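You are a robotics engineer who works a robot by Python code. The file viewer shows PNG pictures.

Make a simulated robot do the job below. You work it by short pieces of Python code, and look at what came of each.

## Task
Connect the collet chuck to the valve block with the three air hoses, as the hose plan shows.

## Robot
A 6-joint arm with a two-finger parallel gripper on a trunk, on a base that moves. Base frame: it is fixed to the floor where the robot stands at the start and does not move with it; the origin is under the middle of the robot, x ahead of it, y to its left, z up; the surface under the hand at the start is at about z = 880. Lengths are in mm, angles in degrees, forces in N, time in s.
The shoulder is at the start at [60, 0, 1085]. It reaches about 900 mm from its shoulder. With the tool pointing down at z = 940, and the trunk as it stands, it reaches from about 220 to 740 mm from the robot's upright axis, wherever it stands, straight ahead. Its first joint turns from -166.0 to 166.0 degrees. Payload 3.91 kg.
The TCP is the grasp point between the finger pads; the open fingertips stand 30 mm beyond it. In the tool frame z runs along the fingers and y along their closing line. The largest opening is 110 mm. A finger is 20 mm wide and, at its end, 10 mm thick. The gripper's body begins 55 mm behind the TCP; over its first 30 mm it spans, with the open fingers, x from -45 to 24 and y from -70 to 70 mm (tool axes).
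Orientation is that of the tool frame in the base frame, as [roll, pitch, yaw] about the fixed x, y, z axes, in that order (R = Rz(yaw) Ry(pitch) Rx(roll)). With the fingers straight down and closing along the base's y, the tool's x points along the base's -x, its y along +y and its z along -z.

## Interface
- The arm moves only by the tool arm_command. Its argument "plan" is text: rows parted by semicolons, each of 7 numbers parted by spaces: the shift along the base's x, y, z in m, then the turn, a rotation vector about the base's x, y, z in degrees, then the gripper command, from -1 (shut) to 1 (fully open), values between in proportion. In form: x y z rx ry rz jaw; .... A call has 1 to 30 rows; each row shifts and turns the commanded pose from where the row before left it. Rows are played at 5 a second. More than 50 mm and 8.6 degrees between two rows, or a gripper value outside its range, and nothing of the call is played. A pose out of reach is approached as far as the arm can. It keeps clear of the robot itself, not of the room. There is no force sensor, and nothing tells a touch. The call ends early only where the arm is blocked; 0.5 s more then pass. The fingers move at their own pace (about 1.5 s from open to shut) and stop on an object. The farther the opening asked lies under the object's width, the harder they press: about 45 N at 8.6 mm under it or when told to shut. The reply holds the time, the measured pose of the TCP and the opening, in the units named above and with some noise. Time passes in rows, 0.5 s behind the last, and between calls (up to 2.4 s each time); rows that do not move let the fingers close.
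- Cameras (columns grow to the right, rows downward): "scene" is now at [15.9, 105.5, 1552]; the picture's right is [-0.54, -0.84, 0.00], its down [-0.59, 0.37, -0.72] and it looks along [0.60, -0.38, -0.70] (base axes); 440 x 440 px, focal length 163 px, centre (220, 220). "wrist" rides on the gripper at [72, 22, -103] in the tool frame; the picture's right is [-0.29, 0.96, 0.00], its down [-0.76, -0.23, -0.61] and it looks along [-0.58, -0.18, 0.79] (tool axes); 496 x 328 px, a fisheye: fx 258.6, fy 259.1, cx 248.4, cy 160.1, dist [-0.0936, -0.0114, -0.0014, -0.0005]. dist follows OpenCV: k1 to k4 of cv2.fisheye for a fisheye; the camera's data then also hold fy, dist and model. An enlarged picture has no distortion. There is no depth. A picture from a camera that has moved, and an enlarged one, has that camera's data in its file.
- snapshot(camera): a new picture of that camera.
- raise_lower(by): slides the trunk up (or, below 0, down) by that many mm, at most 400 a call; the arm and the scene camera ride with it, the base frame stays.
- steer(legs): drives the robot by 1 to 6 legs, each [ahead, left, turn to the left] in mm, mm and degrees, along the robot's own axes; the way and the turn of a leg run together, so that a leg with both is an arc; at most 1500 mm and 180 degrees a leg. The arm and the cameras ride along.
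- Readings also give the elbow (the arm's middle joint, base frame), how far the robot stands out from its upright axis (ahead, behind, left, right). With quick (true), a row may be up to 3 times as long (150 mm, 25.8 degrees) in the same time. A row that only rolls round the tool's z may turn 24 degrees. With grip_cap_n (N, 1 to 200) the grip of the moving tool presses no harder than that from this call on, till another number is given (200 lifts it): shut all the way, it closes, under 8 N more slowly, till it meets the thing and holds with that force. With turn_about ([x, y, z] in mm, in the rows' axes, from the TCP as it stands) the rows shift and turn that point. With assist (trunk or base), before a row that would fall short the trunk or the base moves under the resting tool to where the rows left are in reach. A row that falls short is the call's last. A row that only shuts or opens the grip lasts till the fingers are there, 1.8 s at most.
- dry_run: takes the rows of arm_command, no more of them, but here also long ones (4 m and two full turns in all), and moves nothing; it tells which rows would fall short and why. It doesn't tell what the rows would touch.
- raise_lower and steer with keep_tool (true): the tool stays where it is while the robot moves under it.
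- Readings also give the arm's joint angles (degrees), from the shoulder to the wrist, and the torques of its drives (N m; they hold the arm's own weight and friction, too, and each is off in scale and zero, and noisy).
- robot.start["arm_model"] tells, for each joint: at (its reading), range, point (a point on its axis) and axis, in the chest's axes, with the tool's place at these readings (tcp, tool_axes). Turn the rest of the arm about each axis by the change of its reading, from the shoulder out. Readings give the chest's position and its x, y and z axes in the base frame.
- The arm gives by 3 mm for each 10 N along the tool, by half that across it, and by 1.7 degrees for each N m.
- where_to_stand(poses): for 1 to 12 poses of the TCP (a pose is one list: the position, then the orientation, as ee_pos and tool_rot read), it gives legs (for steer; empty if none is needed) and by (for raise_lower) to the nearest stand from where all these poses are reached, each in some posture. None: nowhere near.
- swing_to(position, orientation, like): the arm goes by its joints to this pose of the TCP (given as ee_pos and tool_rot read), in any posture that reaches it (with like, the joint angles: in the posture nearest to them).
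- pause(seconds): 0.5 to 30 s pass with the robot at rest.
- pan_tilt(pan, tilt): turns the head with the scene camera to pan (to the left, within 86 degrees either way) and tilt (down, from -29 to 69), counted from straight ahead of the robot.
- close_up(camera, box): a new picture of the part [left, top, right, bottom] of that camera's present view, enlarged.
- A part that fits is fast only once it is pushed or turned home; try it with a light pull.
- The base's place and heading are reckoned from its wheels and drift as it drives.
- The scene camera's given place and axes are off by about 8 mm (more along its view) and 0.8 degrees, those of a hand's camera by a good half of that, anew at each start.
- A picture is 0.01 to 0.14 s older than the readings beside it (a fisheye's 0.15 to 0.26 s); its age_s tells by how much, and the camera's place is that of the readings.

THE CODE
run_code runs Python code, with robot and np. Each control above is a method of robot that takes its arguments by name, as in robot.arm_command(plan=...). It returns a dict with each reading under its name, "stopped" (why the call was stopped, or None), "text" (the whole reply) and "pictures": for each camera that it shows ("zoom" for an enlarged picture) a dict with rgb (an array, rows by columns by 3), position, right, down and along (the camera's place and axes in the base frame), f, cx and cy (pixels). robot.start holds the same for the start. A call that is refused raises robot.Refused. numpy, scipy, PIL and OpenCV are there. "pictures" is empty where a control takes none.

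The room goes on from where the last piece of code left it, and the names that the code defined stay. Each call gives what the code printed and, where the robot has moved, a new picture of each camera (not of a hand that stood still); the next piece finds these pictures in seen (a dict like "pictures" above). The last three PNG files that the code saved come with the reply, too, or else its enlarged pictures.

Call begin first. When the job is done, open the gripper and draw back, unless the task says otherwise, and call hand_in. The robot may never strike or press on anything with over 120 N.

Request:
begin()

```text
The code runs in /workdir/runs/start0.
clock: 0.0
ee_pos: [398.2, -12.4, 1254.8]
tool_rot: [179.9, -0.1, -180.0]
finger_gap: 110.1
joint angles: [2.2, 4.8, 0.0, 78.5, 0.0, 96.8, -2.2]
joint torques: [0.22, -7.76, 0.22, -7.52, -0.01, 0.04, -0.02]
elbow: [61.8, 2.3, 1449.8]
trunk travel left (down, up): [-525.0, 65.0]
robot x, y, heading: [1.7, -1.1, 0.2]
stands out: [443.0, 296.0, 296.0, 296.0]
chest position: [-0.4, 1.1, 1085.5]
chest axes: [[1.0, 0.0, -0.0002], [0.0, 1.0, -0.0004], [0.0002, 0.0004, 1.0]]
head pan, tilt: [-32.4, 44.2]
at 0 s; pictures: scene, wrist
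```

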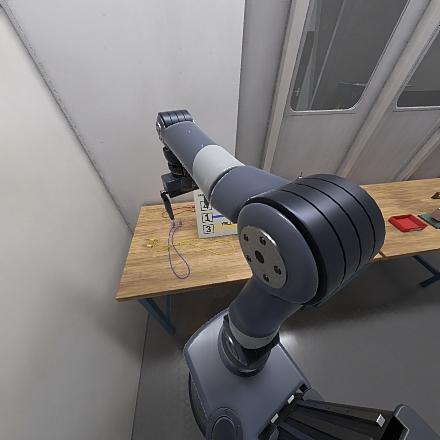

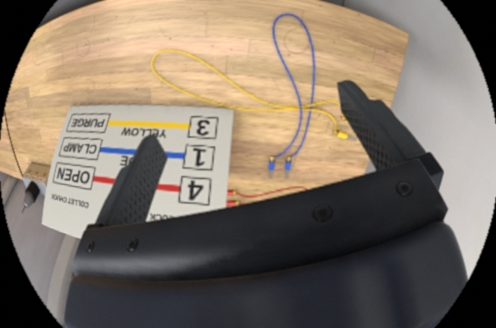

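```python
s=robot.start
for k,v in s.items():
    if k=='pictures':
        for c,p in v.items():
            print(c,{a:(b if a!='rgb' else b.shape) for a,b in p.items()})
    else: print(k,v)
print([m for m in dir(robot) if not m.startswith('_')])
```

```text
stopped None
text clock: 0.0
ee_pos: [398.2, -12.4, 1254.8]
tool_rot: [179.9, -0.1, -180.0]
finger_gap: 110.1
joint angles: [2.2, 4.8, 0.0, 78.5, 0.0, 96.8, -2.2]
joint torques: [0.22, -7.76, 0.22, -7.52, -0.01, 0.04, -0.02]
elbow: [61.8, 2.3, 1449.8]
trunk travel left (down, up): [-525.0, 65.0]
robot x, y, heading: [1.7, -1.1, 0.2]
stands out: [443.0, 296.0, 296.0, 296.0]
chest position: [-0.4, 1.1, 1085.5]
chest axes: [[1.0, 0.0, -0.0002], [0.0, 1.0, -0.0004], [0.0002, 0.0004, 1.0]]
head pan, tilt: [-32.4, 44.2]
clock 0.0
ee_pos [398.2, -12.4, 1254.8]
tool_rot [179.9, -0.1, -180.0]
finger_gap 110.1
joint angles [2.2, 4.8, 0.0, 78.5, 0.0, 96.8, -2.2]
joint torques [0.22, -7.76, 0.22, -7.52, -0.01, 0.04, -0.02]
elbow [61.8, 2.3, 1449.8]
trunk travel left (down, up) [-525.0, 65.0]
robot x, y, heading [1.7, -1.1, 0.2]
stands out [443.0, 296.0, 296.0, 296.0]
chest position [-0.4, 1.1, 1085.5]
chest axes [[1.0, 0.0, -0.0002], [0.0, 1.0, -0.0004], [0.0002, 0.0004, 1.0]]
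head pan, tilt [-32.4, 44.2]
scene {'position': array([  15.9,  105.5, 1552. ]), 'right': array([-5.356e-01, -8.445e-01,  5.000e-04]), 'down': array([-0.5893,  0.3734, -0.7164]), 'along': array([ 0.6048, -0.384 , -0.6977]), 'f': 163.3, 'cx': 220.0, 'cy': 220.0, 'age_s': 0.043, 'rgb': (440, 440, 3)}
wrist {'position': array([ 325.3,    9.2, 1357.6]), 'right': array([ 0.2899,  0.9571, -0.0011]), 'down': array([ 0.7606, -0.2296,  0.6073]), 'along': array([ 0.5809, -0.1769, -0.7945]), 'f': 258.6, 'cx': 248.4, 'cy': 160.1, 'fy': 259.1, 'dist': array([-0.0936, -0.0114, -0.0014, -0.0005]), 'model': 'fisheye', 'age_s': 0.18, 'rgb': (328, 496, 3)}
arm_model {'at': [2.22, 4.76, 0.0, 78.48, 0.0, 96.76, -2.22], 'range': [[-164.0, 164.0], [-84.0, 118.0], [0.0, 0.0], [2.0, 152.0], [-164.0, 164.0], [-115.0, 115.0], [-172.0, 172.0]], 'point': [[59.8, -0.4, -165.5], [59.7, -0.5, 0.2], [68.8, -0.8, 109.0], [60.0, -0.6, 365.4], [170.2, -4.9, 348.3], [396.9, -13.7, 375.2], [396.9, -13.6, 305.2]], 'axis': [[0.0002, 0.0004, -1.0], [0.0387, 0.9993, 0.0004], [0.0, 0.0, 0.0], [0.0387, 0.9993, 0.0004], [0.9923, -0.0384, 0.1179], [0.0387, 0.9993, 0.0003], [0.0003, 0.0003, -1.0]], 'slides': [False, False, False, False, False, False, False], 'tcp': [397.0, -13.6, 170.2], 'tool_axes': [[-1.0, 0.0, -0.0003], [0.0, 1.0, 0.0003], [0.0003, 0.0003, -1.0]]}
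['Refused', 'start']
at 0 s; pictures: none, as the robot has not moved
```

```python
from PIL import Image
import cv2
def save(p,name,scale=1):
    im=Image.fromarray(p['rgb'])
    if scale!=1: im=im.resize((int(im.width*scale),int(im.height*scale)),Image.LANCZOS)
    im.save(name)
r=robot.close_up(camera='scene',box=[110,160,260,310])
print({a:(b if a!='rgb' else b.shape) for a,b in r['pictures']['zoom'].items()})
save(r['pictures']['zoom'],'a.png')
r=robot.close_up(camera='wrist',box=[20,0,420,260])
print({a:(b if a!='rgb' else b.shape) for a,b in r['pictures']['zoom'].items()})
save(r['pictures']['zoom'],'b.png')
print(r['text'])
```

```text
{'position': array([  15.9,  105.5, 1552. ]), 'right': array([-5.356e-01, -8.445e-01,  5.000e-04]), 'down': array([-0.5893,  0.3734, -0.7164]), 'along': array([ 0.6048, -0.384 , -0.6977]), 'f': 479.0, 'cx': 322.7, 'cy': 176.0, 'age_s': 0.043, 'rgb': (440, 440, 3)}
{'position': array([ 325.3,    9.2, 1357.6]), 'right': array([ 0.2899,  0.9571, -0.0011]), 'down': array([ 0.7606, -0.2296,  0.6073]), 'along': array([ 0.5809, -0.1769, -0.7945]), 'f': 148.5, 'cx': 318.3, 'cy': 318.3, 'age_s': 0.18, 'rgb': (496, 496, 3)}
0.57 times; it has an f, cx and cy of its own
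at 0 s; pictures: a.png, b.png
```

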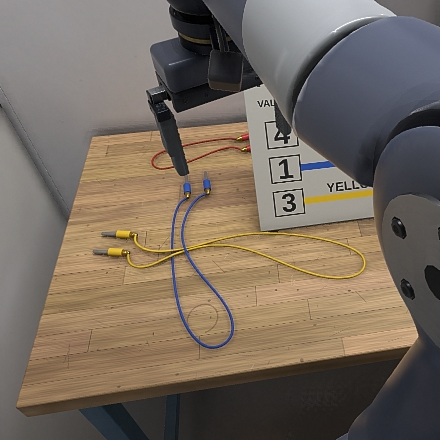

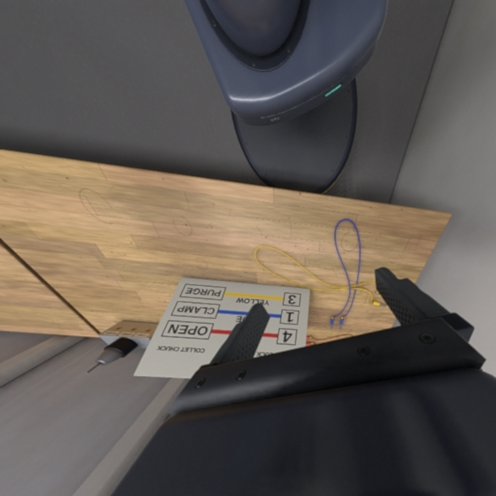

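```python
from scipy.spatial.transform import Rotation as Rot
def ray(p,u,v):
    if p.get('model')=='fisheye':
        K=np.array([[p['f'],0,p['cx']],[0,p['fy'],p['cy']],[0,0,1.]])
        x,y=cv2.fisheye.undistortPoints(np.array([[[u,v]]],float),K,np.array(p['dist'],float))[0,0]
    else:
        x=(u-p['cx'])/p['f'];y=(v-p['cy'])/p['f']
    d=x*np.array(p['right'])+y*np.array(p['down'])+np.array(p['along'])
    return d/np.linalg.norm(d)
def onz(p,u,v,z=880):
    d=ray(p,u,v);o=np.array(p['position']);return o+d*(z-o[2])/d[2]
def proj(p,X):
    X=np.atleast_2d(np.array(X,float))-p['position']
    c=np.stack([X@p['right'],X@p['down'],X@p['along']],1)
    if p.get('model')=='fisheye':
        K=np.array([[p['f'],0,p['cx']],[0,p['fy'],p['cy']],[0,0,1.]])
        return cv2.fisheye.projectPoints(c[None],np.zeros(3),np.zeros(3),K,np.array(p['dist'],float))[0][0]
    return np.stack([p['cx']+p['f']*c[:,0]/c[:,2],p['cy']+p['f']*c[:,1]/c[:,2]],1)
def tri(obs):
    A=np.zeros((3,3));b=np.zeros(3)
    for p,u,v in obs:
        d=ray(p,u,v);M=np.eye(3)-np.outer(d,d);A+=M;b+=M@p['position']
    X=np.linalg.solve(A,b)
    res=[np.linalg.norm(np.cross(ray(p,u,v),X-p['position'])) for p,u,v in obs]
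    return X,np.round(res,2)
np.set_printoptions(precision=2,suppress=True,linewidth=160)
p=robot.start['pictures']['scene']
for uv in [(116,299),(141,205),(383,257),(360,185),(440,178),(197,238),(150,242),(178,222),(180,278)]:
    print(uv,onz(p,*uv))
r=robot.pan_tilt(pan=-60,tilt=35)
print(r['text'])
```

```text
(116, 299) [441.01 320.67 880.  ]
(141, 205) [991.83  95.13 880.  ]
(383, 257) [ -33.62 -787.62  880.  ]
(360, 185) [  351.98 -1362.81   880.  ]
(440, 178) [   61.5  -2014.61   880.  ]
(197, 238) [548.21 -88.21 880.  ]
(150, 242) [654.55 129.44 880.  ]
(178, 222) [715.23 -48.78 880.  ]
(180, 278) [387.58  74.08 880.  ]
clock: 1.3
ee_pos: [398.2, -12.5, 1254.9]
tool_rot: [179.9, -0.1, -180.0]
finger_gap: 110.1
joint angles: [2.2, 4.8, 0.0, 78.5, 0.0, 96.8, -2.2]
joint torques: [-0.26, -7.72, 0.02, -7.43, -0.01, 0.03, -0.02]
elbow: [61.8, 2.3, 1449.8]
trunk travel left (down, up): [-525.0, 65.0]
robot x, y, heading: [1.7, -1.1, 0.2]
stands out: [443.0, 296.0, 296.0, 296.0]
chest position: [-0.4, 1.0, 1085.5]
chest axes: [[1.0, 0.0, -0.0002], [0.0, 1.0, -0.0004], [0.0002, 0.0004, 1.0]]
head pan, tilt: [-59.9, 35.0]
at 1 s; pictures: scene, wrist
```

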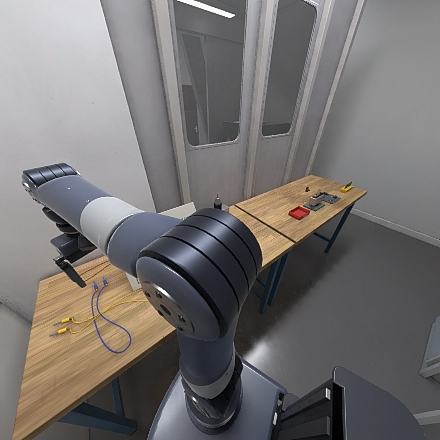

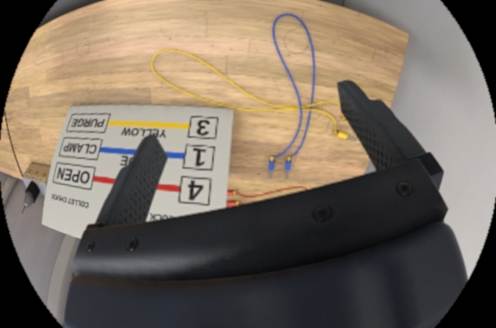

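```python
state={'r':r}
def R_of(rpy): return Rot.from_euler('xyz',rpy,degrees=True)
def cur():
    r=state['r']; return np.array(r['ee_pos'],float),R_of(r['tool_rot'])
JAW={'v':1.0}
def rows_to(p0,R0,p1,R1,jaw,step=40,astep=7.5):
    dp=np.array(p1,float)-p0
    rv=(R1*R0.inv()).as_rotvec(degrees=True)
    n=int(max(1,np.ceil(np.linalg.norm(dp)/step),np.ceil(np.linalg.norm(rv)/astep)))
    return [list(dp/n/1000)+list(rv/n)+[jaw] for i in range(n)]
def fmt(rows): return '; '.join(' '.join('%.6f'%x for x in row) for row in rows)
def brief(r):
    print('t',r['clock'],'pos',r['ee_pos'],'rot',r['tool_rot'],'gap',r['finger_gap'],'stopped',r['stopped'],'q',r['joint angles'])
def play(rows,**kw):
    for i in range(0,len(rows),30):
        r=robot.arm_command(plan=fmt(rows[i:i+30]),**kw);state['r']=r
        if r['stopped']: 
            print('STOPPED',r['text']);break
    return r
def goto(p1,R1=None,jaw=None,step=40,astep=7.5,**kw):
    p0,R0=cur()
    if R1 is None:R1=R0
    if jaw is not None: JAW['v']=jaw
    r=play(rows_to(p0,R0,p1,R1,JAW['v'],step,astep),**kw);brief(r);return r
Rdown=R_of([180,0,180])
def Rt(yaw,pitch=0,roll=0):
    # yaw about z ; pitch forward (fingers toward +x before yaw)
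    return Rot.from_euler('z',yaw,degrees=True)*Rot.from_euler('y',-pitch,degrees=True)*Rot.from_euler('x',roll,degrees=True)*Rdown
r=goto([420,-20,1380])
r=goto([480,-260,1400],Rt(-25,25))
print(r['text'])
```

```text
t 2.5 pos [415.6, -19.9, 1359.2] rot [179.9, -0.2, -180.0] gap 110.1 stopped None q [3.5, 10.9, 0.0, 53.7, 0.0, 115.4, -3.5]
t 4.4 pos [480.0, -260.7, 1398.7] rot [-179.8, 25.4, 155.0] gap 110.1 stopped None q [33.2, 21.1, 0.0, 37.6, 3.3, 96.0, -7.0]
clock: 4.4
ee_pos: [480.0, -260.7, 1398.7]
tool_rot: [-179.8, 25.4, 155.0]
finger_gap: 110.1
joint angles: [33.2, 21.1, 0.0, 37.6, 3.3, 96.0, -7.0]
joint torques: [-0.37, -13.42, -0.12, -7.06, -0.02, -0.57, -0.01]
elbow: [145.1, -55.7, 1435.6]
joints allow a turn about the tool's z of: [180.0, -160.0]
trunk travel left (down, up): [-525.0, 65.0]
robot x, y, heading: [1.7, -1.1, 0.2]
stands out: [526.0, 296.0, 296.0, 329.0]
chest position: [-0.3, 0.6, 1085.5]
chest axes: [[1.0, 0.0, -0.0004], [0.0, 1.0, 0.0], [0.0004, 0.0, 1.0]]
head pan, tilt: [-59.9, 35.0]
at 4 s; pictures: scene, wrist
```

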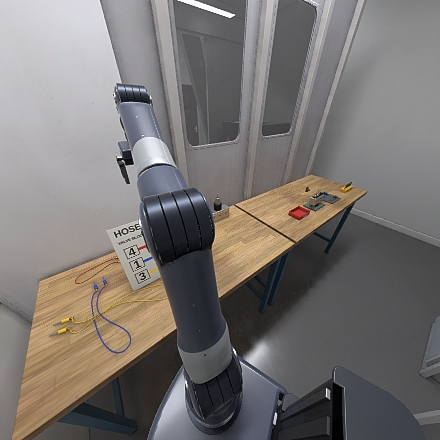

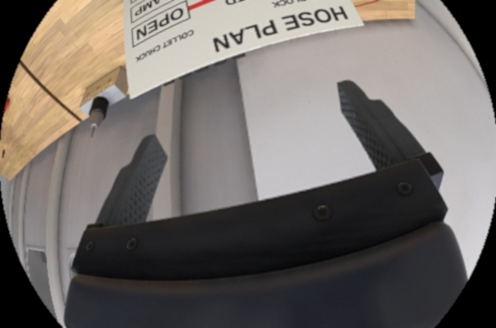

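```python
r=goto([500,-480,1330],Rt(-10,0))
save(r['pictures']['wrist'],'a.png',2)
```

```text
t 5.6 pos [487.6, -346.1, 1368.9] rot [-179.2, 15.4, 161.0] gap 110.1 stopped None q [41.1, 42.2, 0.0, 7.9, 5.5, 115.2, -18.9]
Traceback (most recent call last):
  File "code5", line 2, in <module>
    save(r['pictures']['wrist'],'a.png',2)
         ~~~~~~~~~~~~~^^^^^^^^^
KeyError: 'wrist'
at 6 s; pictures: scene, wrist
```

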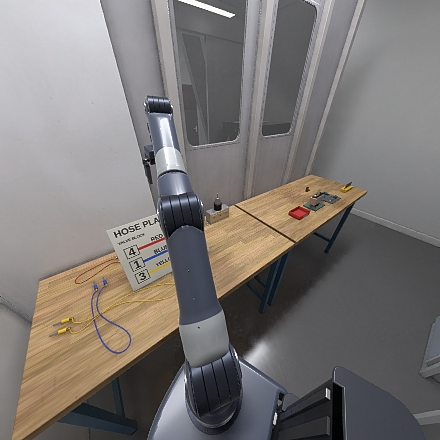

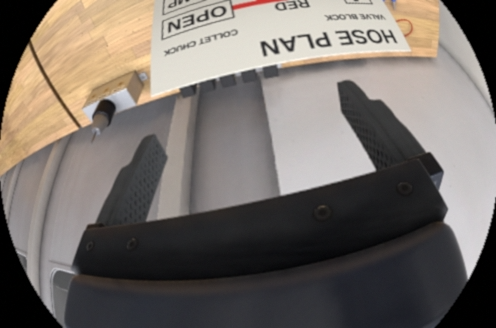

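```python
print(r['text'])
sc=seen['scene'];w2=seen['wrist']
z=robot.close_up(camera='scene',box=[90,180,240,330])['pictures']['zoom'];save(z,'a.png',2);zs=z
z=robot.close_up(camera='wrist',box=[60,0,320,160])['pictures']['zoom'];save(z,'b.png',2)
print(tri([(sc,107,230),(w2,410,50)]))
print(tri([(sc,134,289),(robot.start['pictures']['wrist'],234,110)]))
print(tri([(sc,217,193),(w2,92,141)]))
```

```text
clock: 5.6
ee_pos: [487.6, -346.1, 1368.9]
tool_rot: [-179.2, 15.4, 161.0]
finger_gap: 110.1
joint angles: [41.1, 42.2, 0.0, 7.9, 5.5, 115.2, -18.9]
joint torques: [-0.61, -19.16, 0.11, -6.29, 0.0, -0.37, 0.02]
elbow: [228.1, -147.1, 1375.9]
out of reach, approached as far as the arm can: row 3 (row 3: joint 5 at its end (1 is at the shoulder); short by 24.0 mm and 3.0 degrees)
joints allow a turn about the tool's z of: [190.0, -150.0]
trunk travel left (down, up): [-525.0, 65.0]
robot x, y, heading: [1.7, -1.1, 0.2]
stands out: [525.0, 296.0, 296.0, 419.0]
chest position: [0.7, -1.1, 1085.2]
chest axes: [[1.0, 0.0, -0.0007], [0.0, 1.0, 0.0004], [0.0007, -0.0004, 1.0]]
head pan, tilt: [-59.9, 35.0]
(array([ 656.3 , -150.81, 1152.92]), array([5.98, 5.98]))
(array([536.85, -94.9 , 889.9 ]), array([8.86, 8.86]))
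(array([ 503.45, -780.67, 1090.15]), array([0.56, 0.56]))
at 6 s; pictures: a.png, b.png
```

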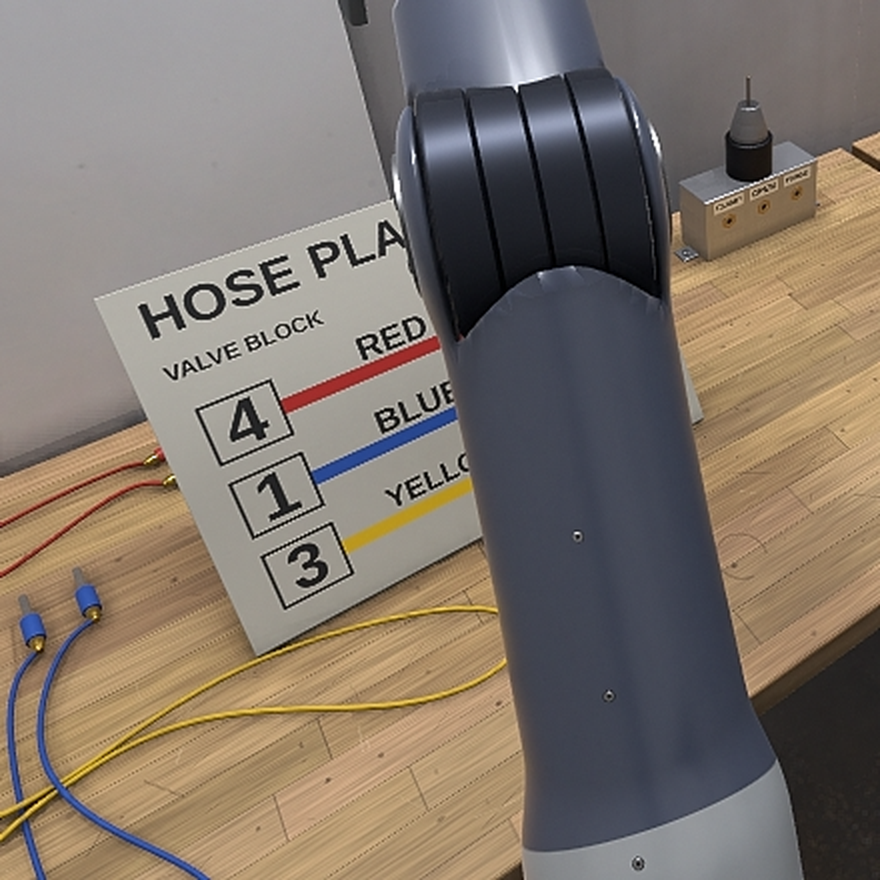

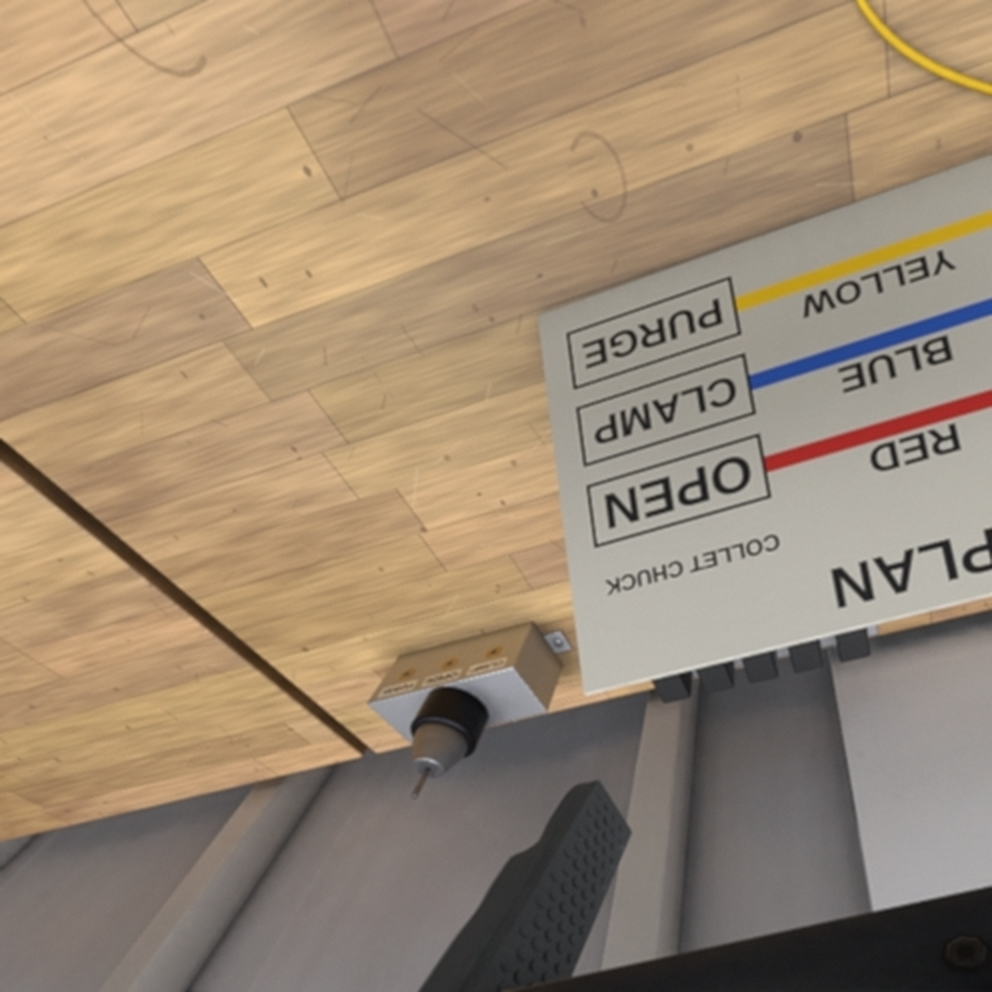

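```python
r=goto([380,-150,1300],Rt(-22,0))
r=robot.steer(legs=[[-40,15,-23]]);state['r']=r;print(r['text'])
r=robot.pan_tilt(pan=0,tilt=45);state['r']=r
```

```text
t 7.4 pos [380.8, -150.2, 1303.8] rot [-179.7, 0.1, 158.4] gap 110.1 stopped None q [24.8, 8.2, 0.0, 66.6, -0.2, 105.1, -3.2]
clock: 9.1
ee_pos: [257.6, -264.8, 1303.8]
tool_rot: [-179.8, 0.0, 135.4]
finger_gap: 110.1
joint angles: [24.9, 8.2, 0.0, 66.6, -0.1, 105.1, -3.4]
joint torques: [-0.57, -8.51, 0.21, -7.44, -0.1, 0.09, -0.01]
elbow: [31.8, -15.6, 1451.6]
trunk travel left (down, up): [-525.0, 65.0]
robot x, y, heading: [-36.0, 20.7, -22.8]
stands out: [433.0, 296.0, 296.0, 296.0]
chest position: [-37.2, 22.6, 1084.6]
chest axes: [[0.9205, -0.3906, -0.0004], [0.3906, 0.9205, -0.0001], [0.0004, -0.0001, 1.0]]
head pan, tilt: [-59.9, 35.0]
at 11 s; pictures: scene, wrist
```

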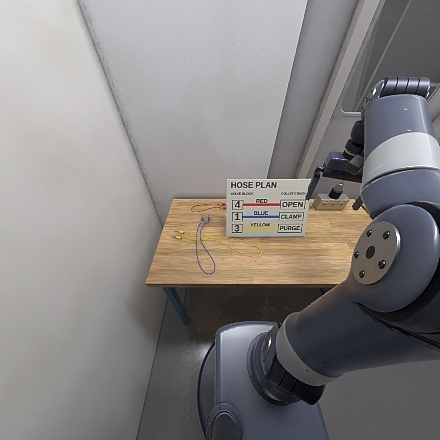

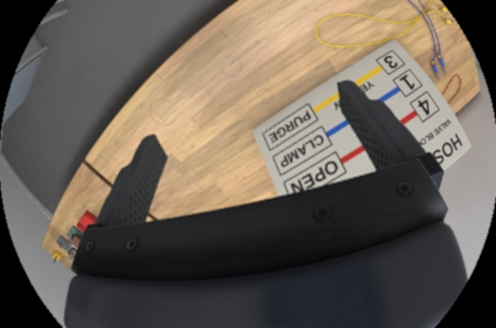

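```python
sc1=seen['scene']
z=robot.close_up(camera='scene',box=[140,150,300,310])['pictures']['zoom'];save(z,'a.png',2);zs1=z
z=robot.close_up(camera='scene',box=[270,150,370,250])['pictures']['zoom'];save(z,'b.png',2);zs1b=z
for uv in [(146,284),(172,198),(300,287),(300,201),(226,236),(306,237),(313,209),(347,209)]:
    print(uv,onz(sc1,*uv))
r=robot.steer(legs=[[0,-520,0]]);state['r']=r;print(r['text'])
```

```text
(146, 284) [441.39 322.06 880.  ]
(172, 198) [987.71 105.07 880.  ]
(300, 287) [ 180.31 -261.03  880.  ]
(300, 201) [ 626.27 -664.31  880.  ]
(226, 236) [546.13 -92.59 880.  ]
(306, 237) [ 375.38 -477.69  880.  ]
(313, 209) [ 531.82 -682.21  880.  ]
(347, 209) [ 448.98 -877.5   880.  ]
clock: 13.9
ee_pos: [60.2, -749.1, 1303.6]
tool_rot: [-179.7, 0.0, 136.1]
finger_gap: 110.1
joint angles: [24.9, 8.3, 0.0, 66.6, -0.1, 105.1, -3.4]
joint torques: [-0.38, -9.53, 0.13, -7.1, -0.09, -0.04, 0.01]
elbow: [-164.2, -505.7, 1449.8]
trunk travel left (down, up): [-525.0, 65.0]
robot x, y, heading: [-235.4, -464.1, -22.0]
stands out: [433.0, 296.0, 296.0, 296.0]
chest position: [-235.7, -463.6, 1084.2]
chest axes: [[0.9252, -0.3794, -0.0003], [0.3794, 0.9252, -0.0004], [0.0004, 0.0003, 1.0]]
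head pan, tilt: [0.0, 44.9]
at 14 s; pictures: scene, wrist, a.png, b.png
```

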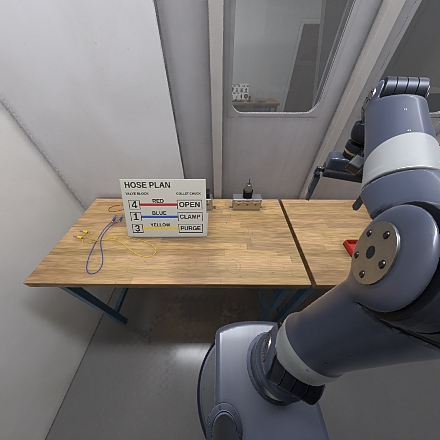

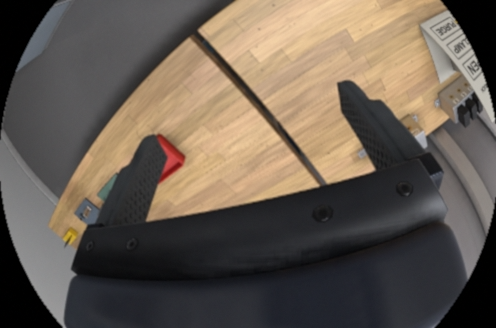

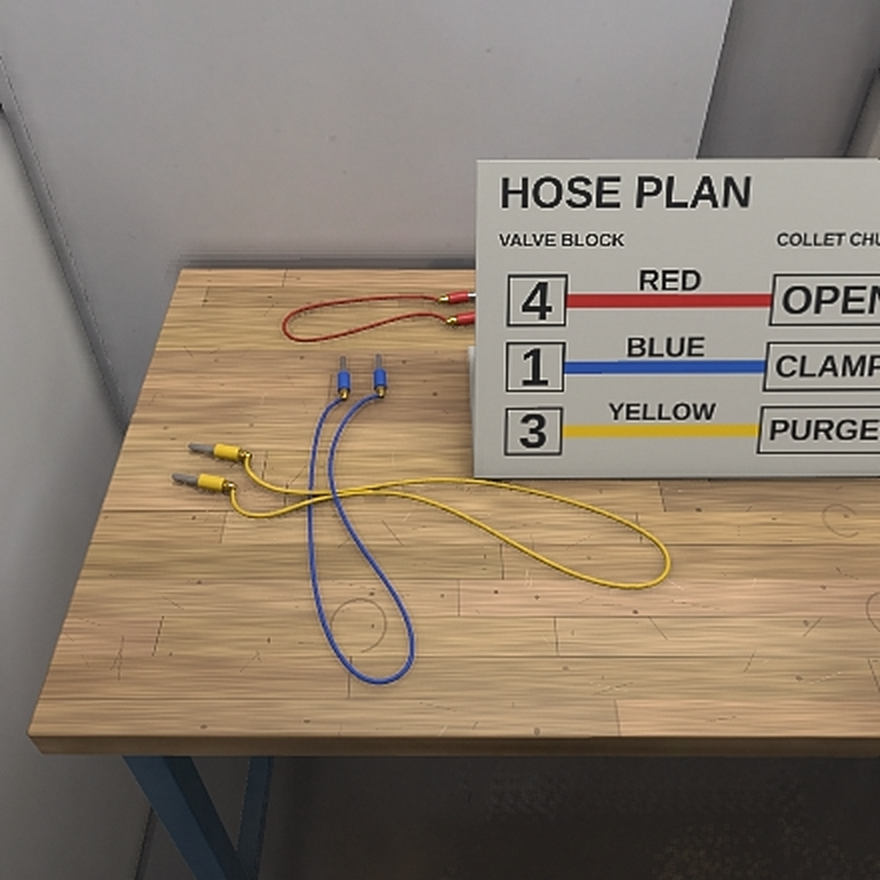

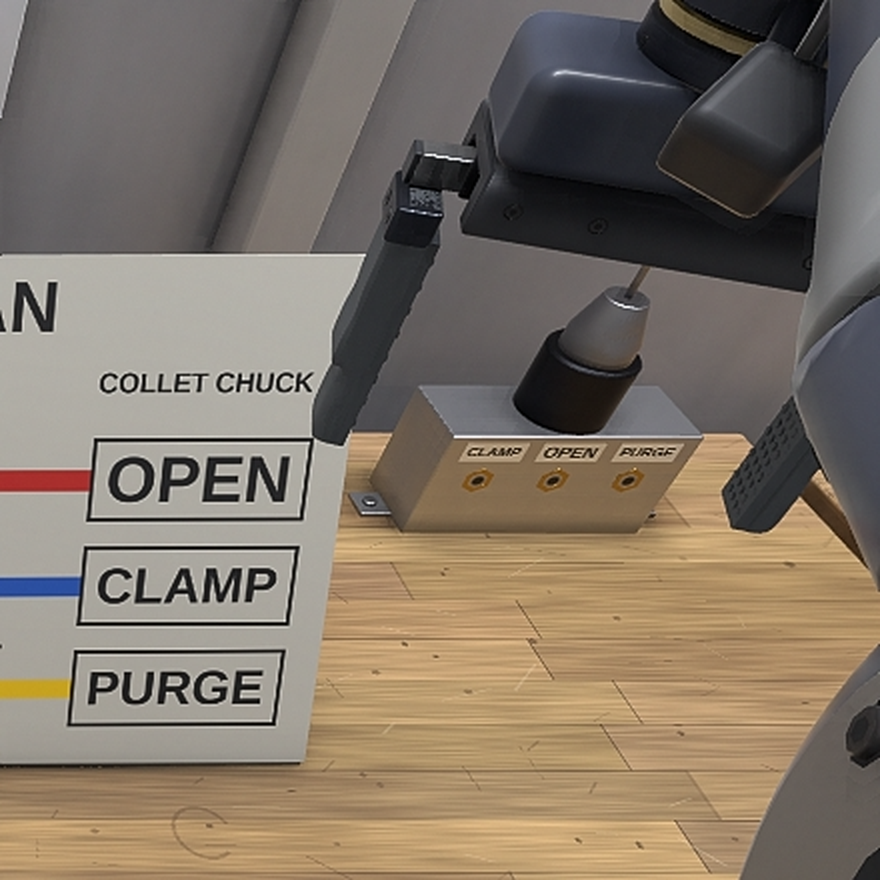

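```python
sc2=seen['scene'];w3=seen['wrist']
z=robot.close_up(camera='scene',box=[190,165,270,245])['pictures']['zoom'];save(z,'a.png',2);zs2=z
z=robot.close_up(camera='wrist',box=[380,0,496,160])['pictures']['zoom'];save(z,'b.png',2)
TH=np.radians(-22.5)
def toB(X):
    X=np.array(X,float);return np.array([np.cos(TH)*X[0]+np.sin(TH)*X[1],-np.sin(TH)*X[0]+np.cos(TH)*X[1],X[2]])
def frB(X):
    X=np.array(X,float);return np.array([np.cos(TH)*X[0]-np.sin(TH)*X[1],np.sin(TH)*X[0]+np.cos(TH)*X[1],X[2]])
for uv in [(24,284),(311,285),(97,198),(279,199),(130,236),(207,236),(233,210),(261,210)]:
    print(uv,toB(onz(sc2,*uv)))
for uv in [(146,284),(172,198),(300,287),(300,201),(226,236),(306,237),(313,209),(347,209)]:
    print(uv,toB(onz(sc1,*uv)))
print(toB(tri([(sc1,226,179),(sc2,120,179)])[0]),toB(tri([(sc1,311,179),(sc2,206,179)])[0]))
print(toB(state['r']['ee_pos']),toB(state['r']['chest position']))
```

```text
(24, 284) [279.41 452.23 880.  ]
(311, 285) [ 278.72 -744.27  880.  ]
(97, 198) [866.82 462.32 880.  ]
(279, 199) [ 859.93 -758.23  880.  ]
(130, 236) [538.73 111.35 880.  ]
(207, 236) [ 540.   -296.29  880.  ]
(233, 210) [ 748.13 -445.11  880.  ]
(261, 210) [ 748.69 -618.63  880.  ]
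(146, 284) [284.54 466.45 880.  ]
(172, 198) [872.32 475.05 880.  ]
(300, 287) [ 266.47 -172.16  880.  ]
(300, 201) [ 832.82 -374.08  880.  ]
(226, 236) [539.99 123.45 880.  ]
(306, 237) [ 529.61 -297.68  880.  ]
(313, 209) [ 752.41 -426.76  880.  ]
(347, 209) [ 750.61 -638.89  880.  ]
[ 693.95  124.6  1128.65] [ 698.65 -295.7  1125.22]
[ 342.29 -669.04 1303.6 ] [ -40.35 -518.51 1084.2 ]
at 14 s; pictures: a.png, b.png
```

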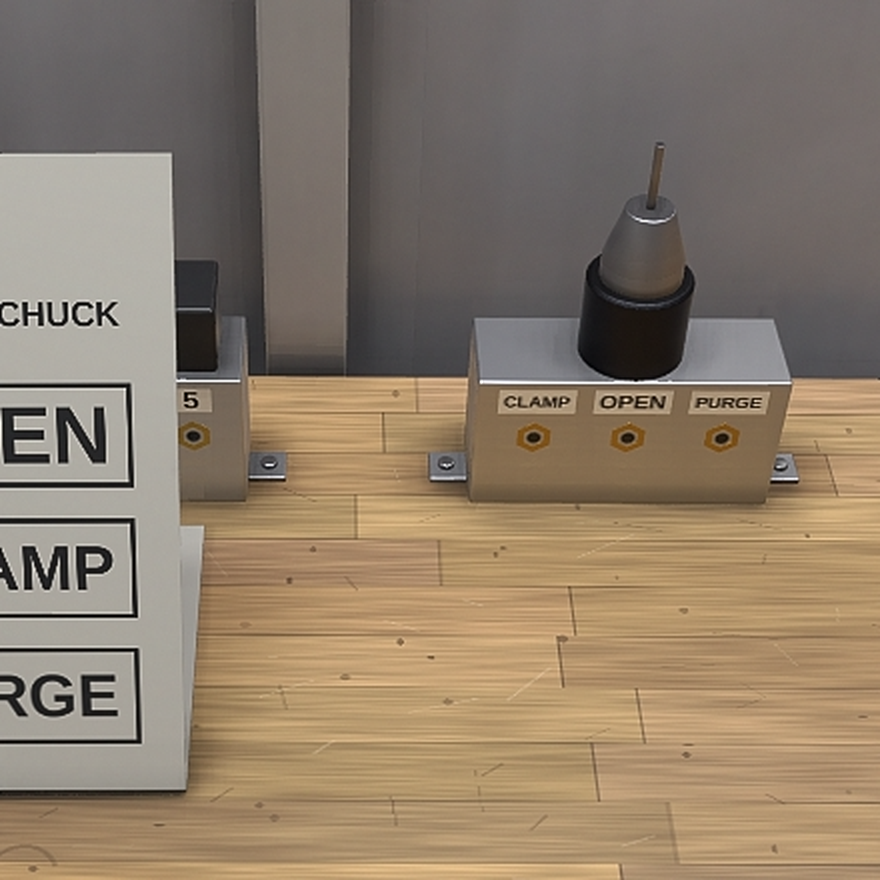

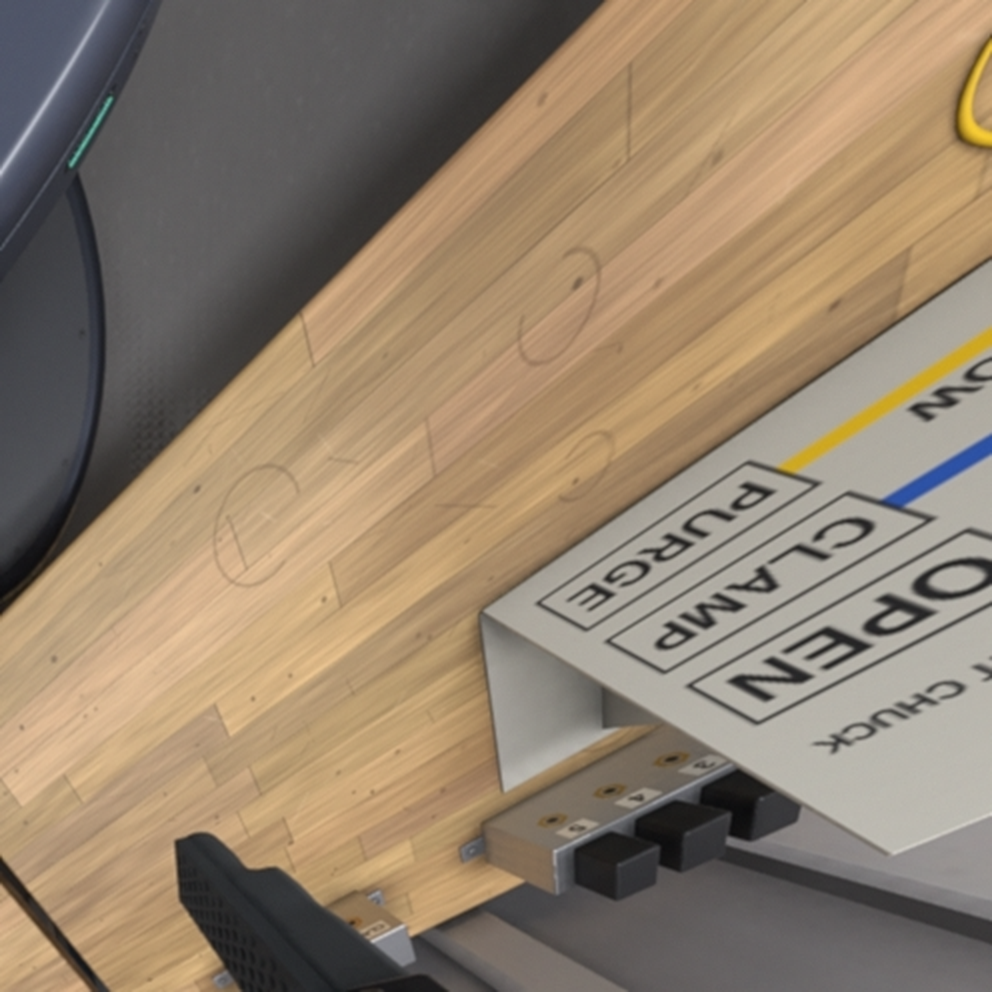

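```python
am=robot.start['arm_model']
def fk(q,allp=False):
    q=np.array(q,float)
    T=np.eye(4);pts=[]
    for i in range(7):
        P=np.array(am['point'][i]);pts.append(T[:3,:3]@P+T[:3,3])
        ax=np.array(am['axis'][i])
        if np.linalg.norm(ax)<.5: continue
        R=Rot.from_rotvec(ax/np.linalg.norm(ax)*np.radians(q[i]-am['at'][i])).as_matrix()
        M=np.eye(4);M[:3,:3]=R;M[:3,3]=P-R@P;T=T@M
    p=T[:3,:3]@np.array(am['tcp'])+T[:3,3];R=T[:3,:3]@np.array(am['tool_axes']).T
    return (p,R,pts) if allp else (p,R)
r=state['r'];C=np.array(r['chest axes']).T
p,R=fk(r['joint angles']);print(C@p+r['chest position'],r['ee_pos'],Rot.from_matrix(C@R).as_euler('xyz',degrees=True))
def Rb(yaw,pitch=0,roll=0): return Rt(yaw+np.degrees(TH),pitch,roll)
def gob(pb,R=None,**kw):
    r=goto(frB(pb),R,**kw);print('   bench',toB(r['ee_pos']))
    t=[l for l in r['text'].split('\n') if 'reach' in l or 'block' in l or 'short' in l]
    if t:print(t)
    return r
def dry(pb,R1):
    p0,R0=cur();rows=rows_to(p0,R0,frB(pb),R1,JAW['v'])
    print(robot.dry_run(plan=fmt(rows[:30]))['text'])
dry([420,-560,1200],Rb(0,0))
dry([560,-450,1100],Rb(70,30))
```

```text
[  60.46 -747.45 1302.37] [60.2, -749.1, 1303.6] [-179.9    -0.    136.18]
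every row is in reach
every row is in reach
at 14 s; pictures: scene, wrist
```

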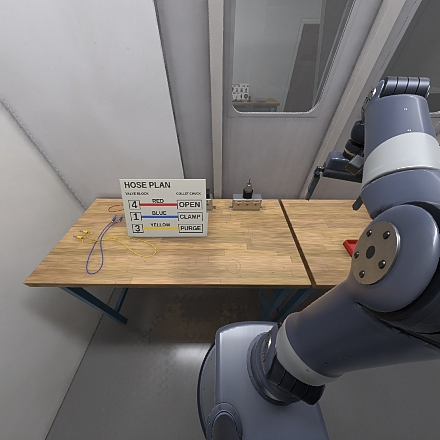

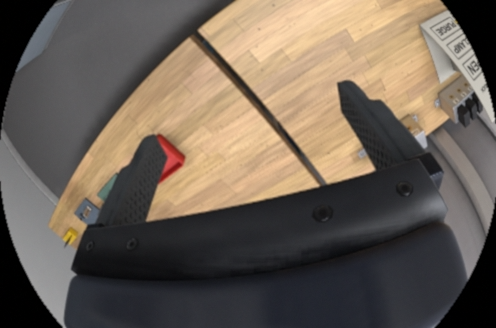

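```python
gob([420,-560,1200],Rb(10,0))
gob([590,-420,1030],Rb(75,35))
w4=robot.snapshot(camera='wrist')['pictures']['wrist'];save(w4,'a.png',2)
print(toB(w4['position']))
```

```text
t 15.4 pos [172.5, -674.6, 1200.0] rot [179.9, 0.2, 167.4] gap 110.1 stopped None q [5.9, 14.8, 0.0, 76.7, 0.2, 88.4, -15.6]
   bench [ 417.53 -557.24 1200.  ]
t 18.1 pos [386.8, -616.1, 1026.3] rot [-179.7, 34.9, -127.4] gap 110.1 stopped None q [1.9, 46.9, 0.0, 66.4, 38.5, 63.5, -93.6]
   bench [ 593.13 -421.18 1026.3 ]
[ 541.72 -530.69 1069.4 ]
at 18 s; pictures: scene, wrist, a.png
```

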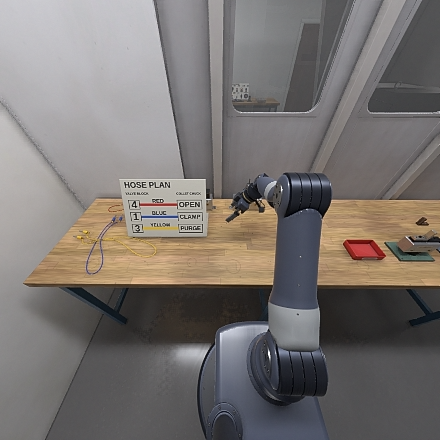

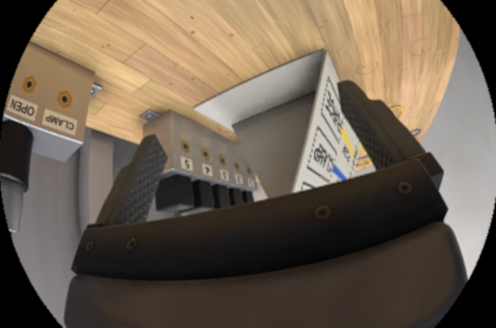

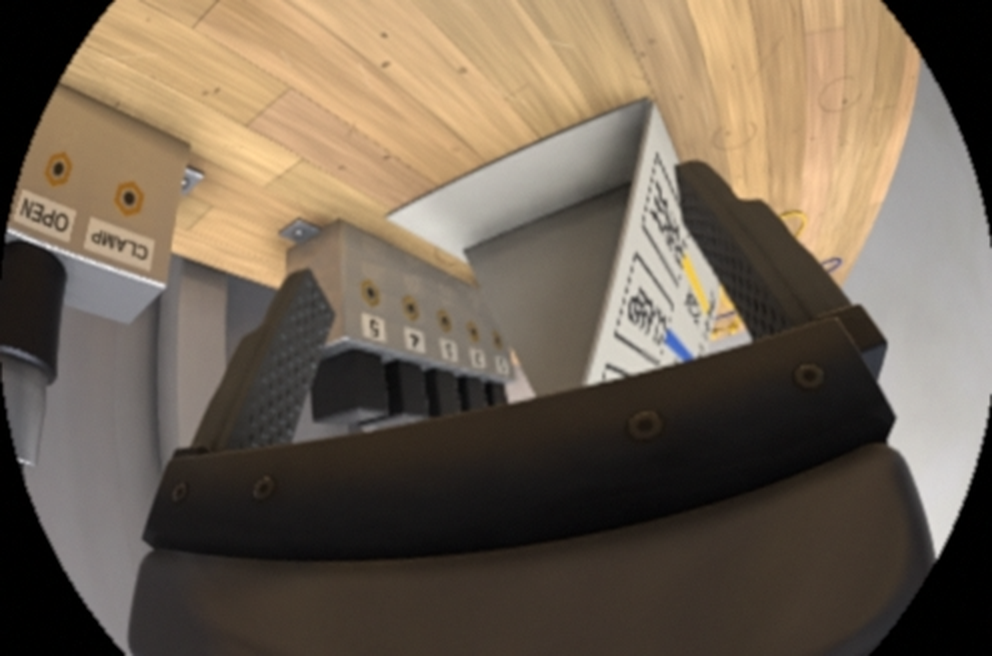

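```python
z=robot.close_up(camera='wrist',box=[170,35,350,215])['pictures']['zoom'];save(z,'a.png',2);z4=z
for uv in [(324,49),(193,107.5),(232,125),(314,93),(170,110)]:
    print(uv,toB(onz(w4,*uv,z=882)))
gob([590,-420,1130],Rb(75,30))
w5=robot.snapshot(camera='wrist')['pictures']['wrist'];save(w5,'b.png',2)
```

```text
(324, 49) [ 536.98 -293.35  882.  ]
(193, 107.5) [ 725.87 -291.67  882.  ]
(232, 125) [ 716.98 -204.41  882.  ]
(314, 93) [ 576.68 -204.03  882.  ]
(170, 110) [ 751.41 -311.44  882.  ]
t 19.9 pos [382.2, -615.5, 1132.5] rot [179.4, 30.0, -127.8] gap 110.1 stopped None q [0.4, 40.4, 0.0, 56.6, 29.9, 77.0, -80.5]
   bench [ 588.65 -422.39 1132.5 ]
at 20 s; pictures: scene, wrist, a.png, b.png
```

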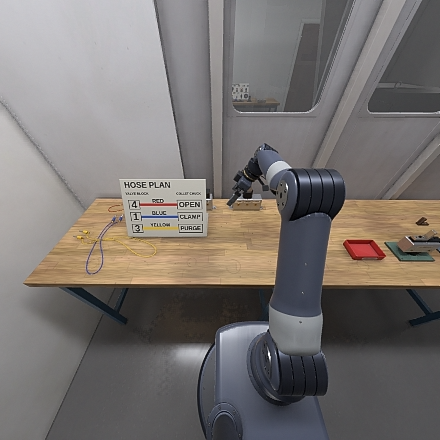

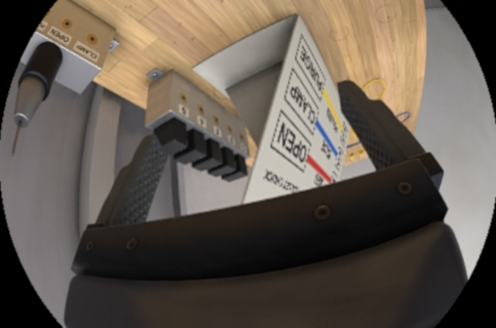

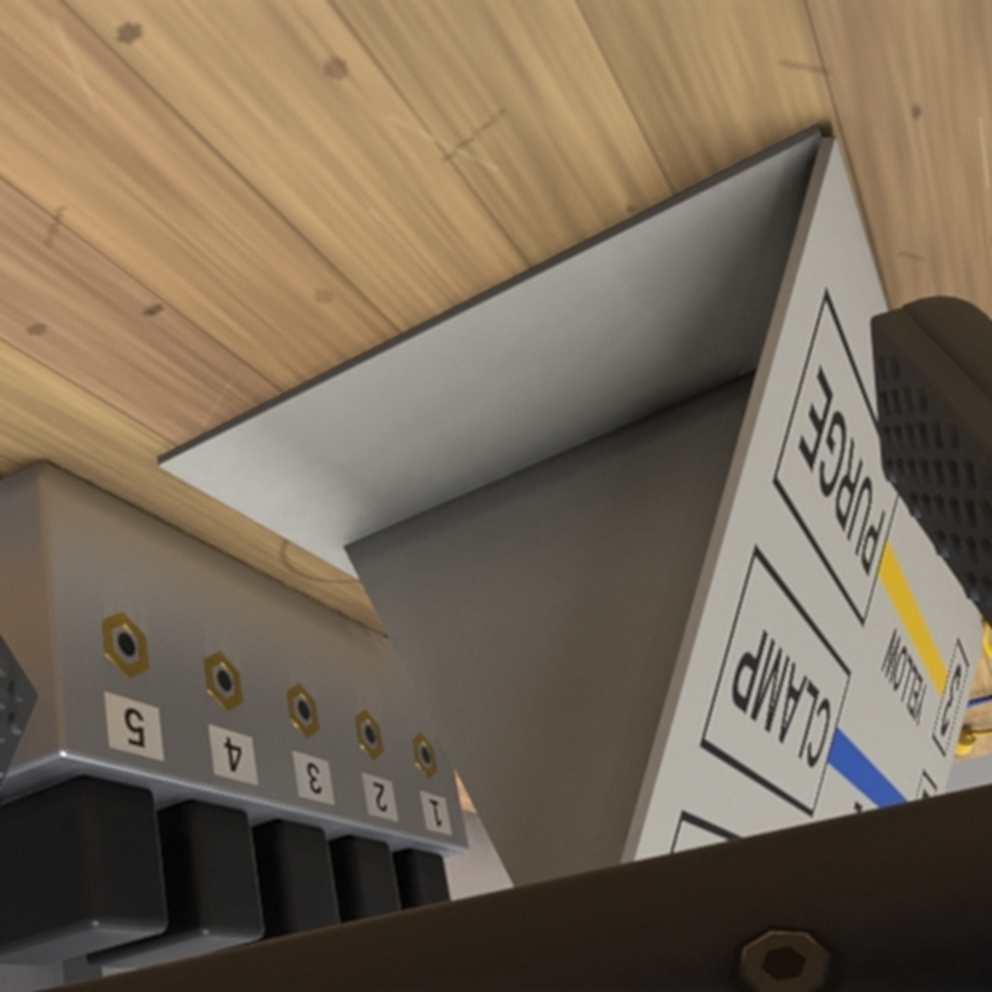

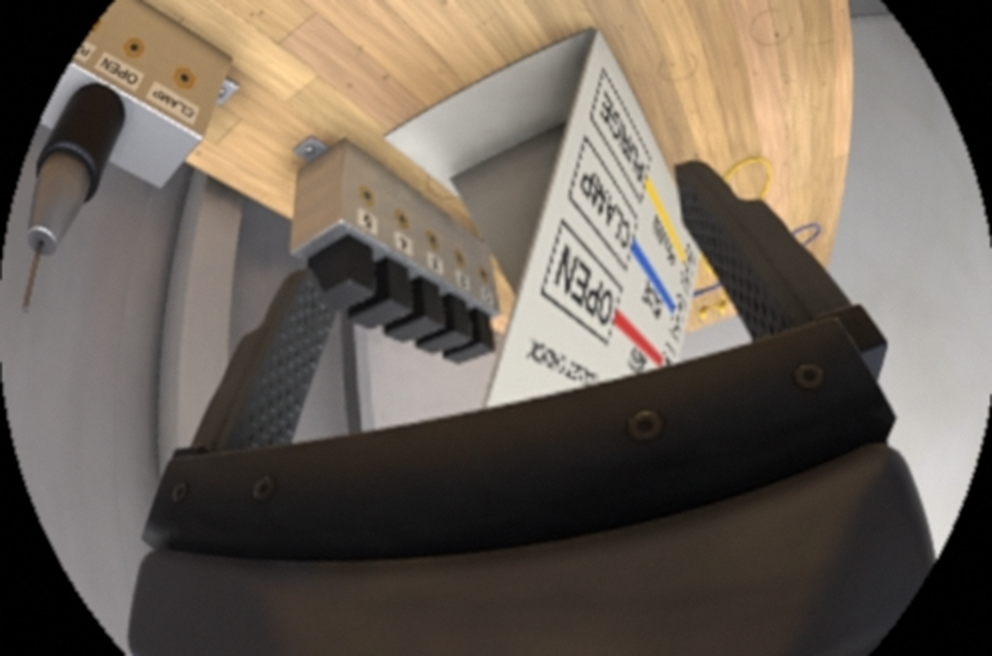

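```python
from scipy.optimize import least_squares
IDX=[0,1,3,4,5,6]
LO=np.array([am['range'][i][0] for i in IDX]);HI=np.array([am['range'][i][1] for i in IDX])
def ik(pc,Rc,q0):
    def f(x):
        q=np.zeros(7);q[IDX]=x;p,R=fk(q)
        return np.r_[p-pc,200*Rot.from_matrix(R.T@Rc).as_rotvec()]
    s=least_squares(f,np.clip(np.array(q0)[IDX],LO+.1,HI-.1),bounds=(LO,HI))
    q=np.zeros(7);q[IDX]=s.x;return q,np.linalg.norm(s.fun)
RzB=Rot.from_euler('z',TH)
def ikb(pb,Rw,chestb,head=0,q0=[0,40,0,60,0,80,0]):
    Cw=RzB*Rot.from_euler('z',head,degrees=True)
    pc=Cw.inv().apply(frB(pb)-frB(chestb));return ik(pc,(Cw.inv()*Rw).as_matrix(),q0)
def Rboard(phi,sgn,lean=30):
    L=np.radians(lean);s=np.array([-np.sin(L),0,-np.cos(L)]);n=np.array([-np.cos(L),0,np.sin(L)])
    zt=np.cos(np.radians(phi))*s+np.sin(np.radians(phi))*np.array([0,1,0]);yt=sgn*n;xt=np.cross(yt,zt)
    return RzB*Rot.from_matrix(np.stack([xt,yt,zt],1))
for phi in (0,15,25):
  for sgn in (1,-1):
    for cb in ([100,-87,1150],[100,-300,1150]):
        R=Rboard(phi,sgn);out=[]
        for dz in (0,40):
            q,e=ikb([682,-87,1125+dz],R,cb,q0=[0,40,0,40,0,100,-80*sgn]);out+=[q.round(0),round(e,1)]
        print(phi,sgn,cb,(RzB.inv()*R).as_matrix()[:,0],*out)
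sc3=robot.snapshot(camera='scene')['pictures']['scene']
z=robot.close_up(camera='scene',box=[270,170,440,300])['pictures']['zoom'];save(z,'a.png',2);zs3=z
for uv in [(343,240),(372,240),(385,257),(354,257),(385,240),(402,262)]:
    print(uv,toB(onz(sc3,*uv,z=895)))
for uv in [(240,323),(217,330)]: print(toB(onz(sc3,*uv,z=915)))
z=robot.close_up(camera='scene',box=[170,270,370,440])['pictures']['zoom'];save(z,'b.png',2)
```

```text
0 1 [100, -87, 1150] [ 0. -1. -0.] [ -0.  58.   0.  38.   0. 114. -90.] 0.0 [ -0.  54.   0.  38.   0. 115. -90.] 10.8
0 1 [100, -300, 1150] [ 0. -1. -0.] [-19.  64.   0.  27.  11. 115. -69.] 9.8 [-19.  59.   0.  29.  11. 115. -68.] 21.5
0 -1 [100, -87, 1150] [-0.  1.  0.] [ -0.  58.   0.  38.   0. 114.  90.] 0.0 [ -0.  54.   0.  38.   0. 115.  90.] 10.8
0 -1 [100, -300, 1150] [-0.  1.  0.] [-19.  64.   0.  27.  11. 115. 111.] 9.9 [-19.  59.   0.  29.  11. 115. 112.] 21.5
15 1 [100, -87, 1150] [-0.13 -0.97 -0.22] [  5.  58.   0.  39.  14. 113. -89.] 0.0 [  5.  55.   0.  39.  14. 115. -88.] 8.9
15 1 [100, -300, 1150] [-0.13 -0.97 -0.22] [-14.  62.   0.  31.  23. 111. -68.] 0.0 [-14.  61.   0.  28.  24. 115. -66.] 2.2
15 -1 [100, -87, 1150] [0.13 0.97 0.22] [  5.  58.   0.  39.  14. 113.  91.] 0.0 [  5.  55.   0.  39.  14. 115.  92.] 9.0
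15 -1 [100, -300, 1150] [0.13 0.97 0.22] [-14.  62.   0.  31.  23. 111. 112.] 0.0 [-14.  61.   0.  27.  24. 115. 114.] 2.2
25 1 [100, -87, 1150] [-0.21 -0.91 -0.37] [  8.  58.   0.  41.  23. 112. -88.] 0.0 [  8.  55.   0.  39.  23. 115. -87.] 5.8
25 1 [100, -300, 1150] [-0.21 -0.91 -0.37] [-12.  60.   0.  38.  31. 105. -70.] 0.0 [-12.  58.   0.  34.  32. 109. -66.] 0.0
25 -1 [100, -87, 1150] [0.21 0.91 0.37] [  8.  58.   0.  41.  23. 112.  92.] 0.0 [  8.  55.   0.  39.  23. 115.  94.] 5.8
25 -1 [100, -300, 1150] [0.21 0.91 0.37] [-12.  60.   0.  38.  31. 105. 110.] 0.0 [-12.  58.   0.  34.  32. 109. 114.] 0.0
(343, 240) [ 504.01 -987.95  895.  ]
(372, 240) [  504.46 -1134.89   895.  ]
(385, 257) [  405.16 -1130.03   895.  ]
(354, 257) [ 404.73 -986.3   895.  ]
(385, 240) [  504.67 -1200.77   895.  ]
(402, 262) [  379.26 -1188.37   895.  ]
[ 133.4 -433.6  915. ]
[ 113.2  -356.23  915.  ]
at 20 s; pictures: a.png, b.png
```

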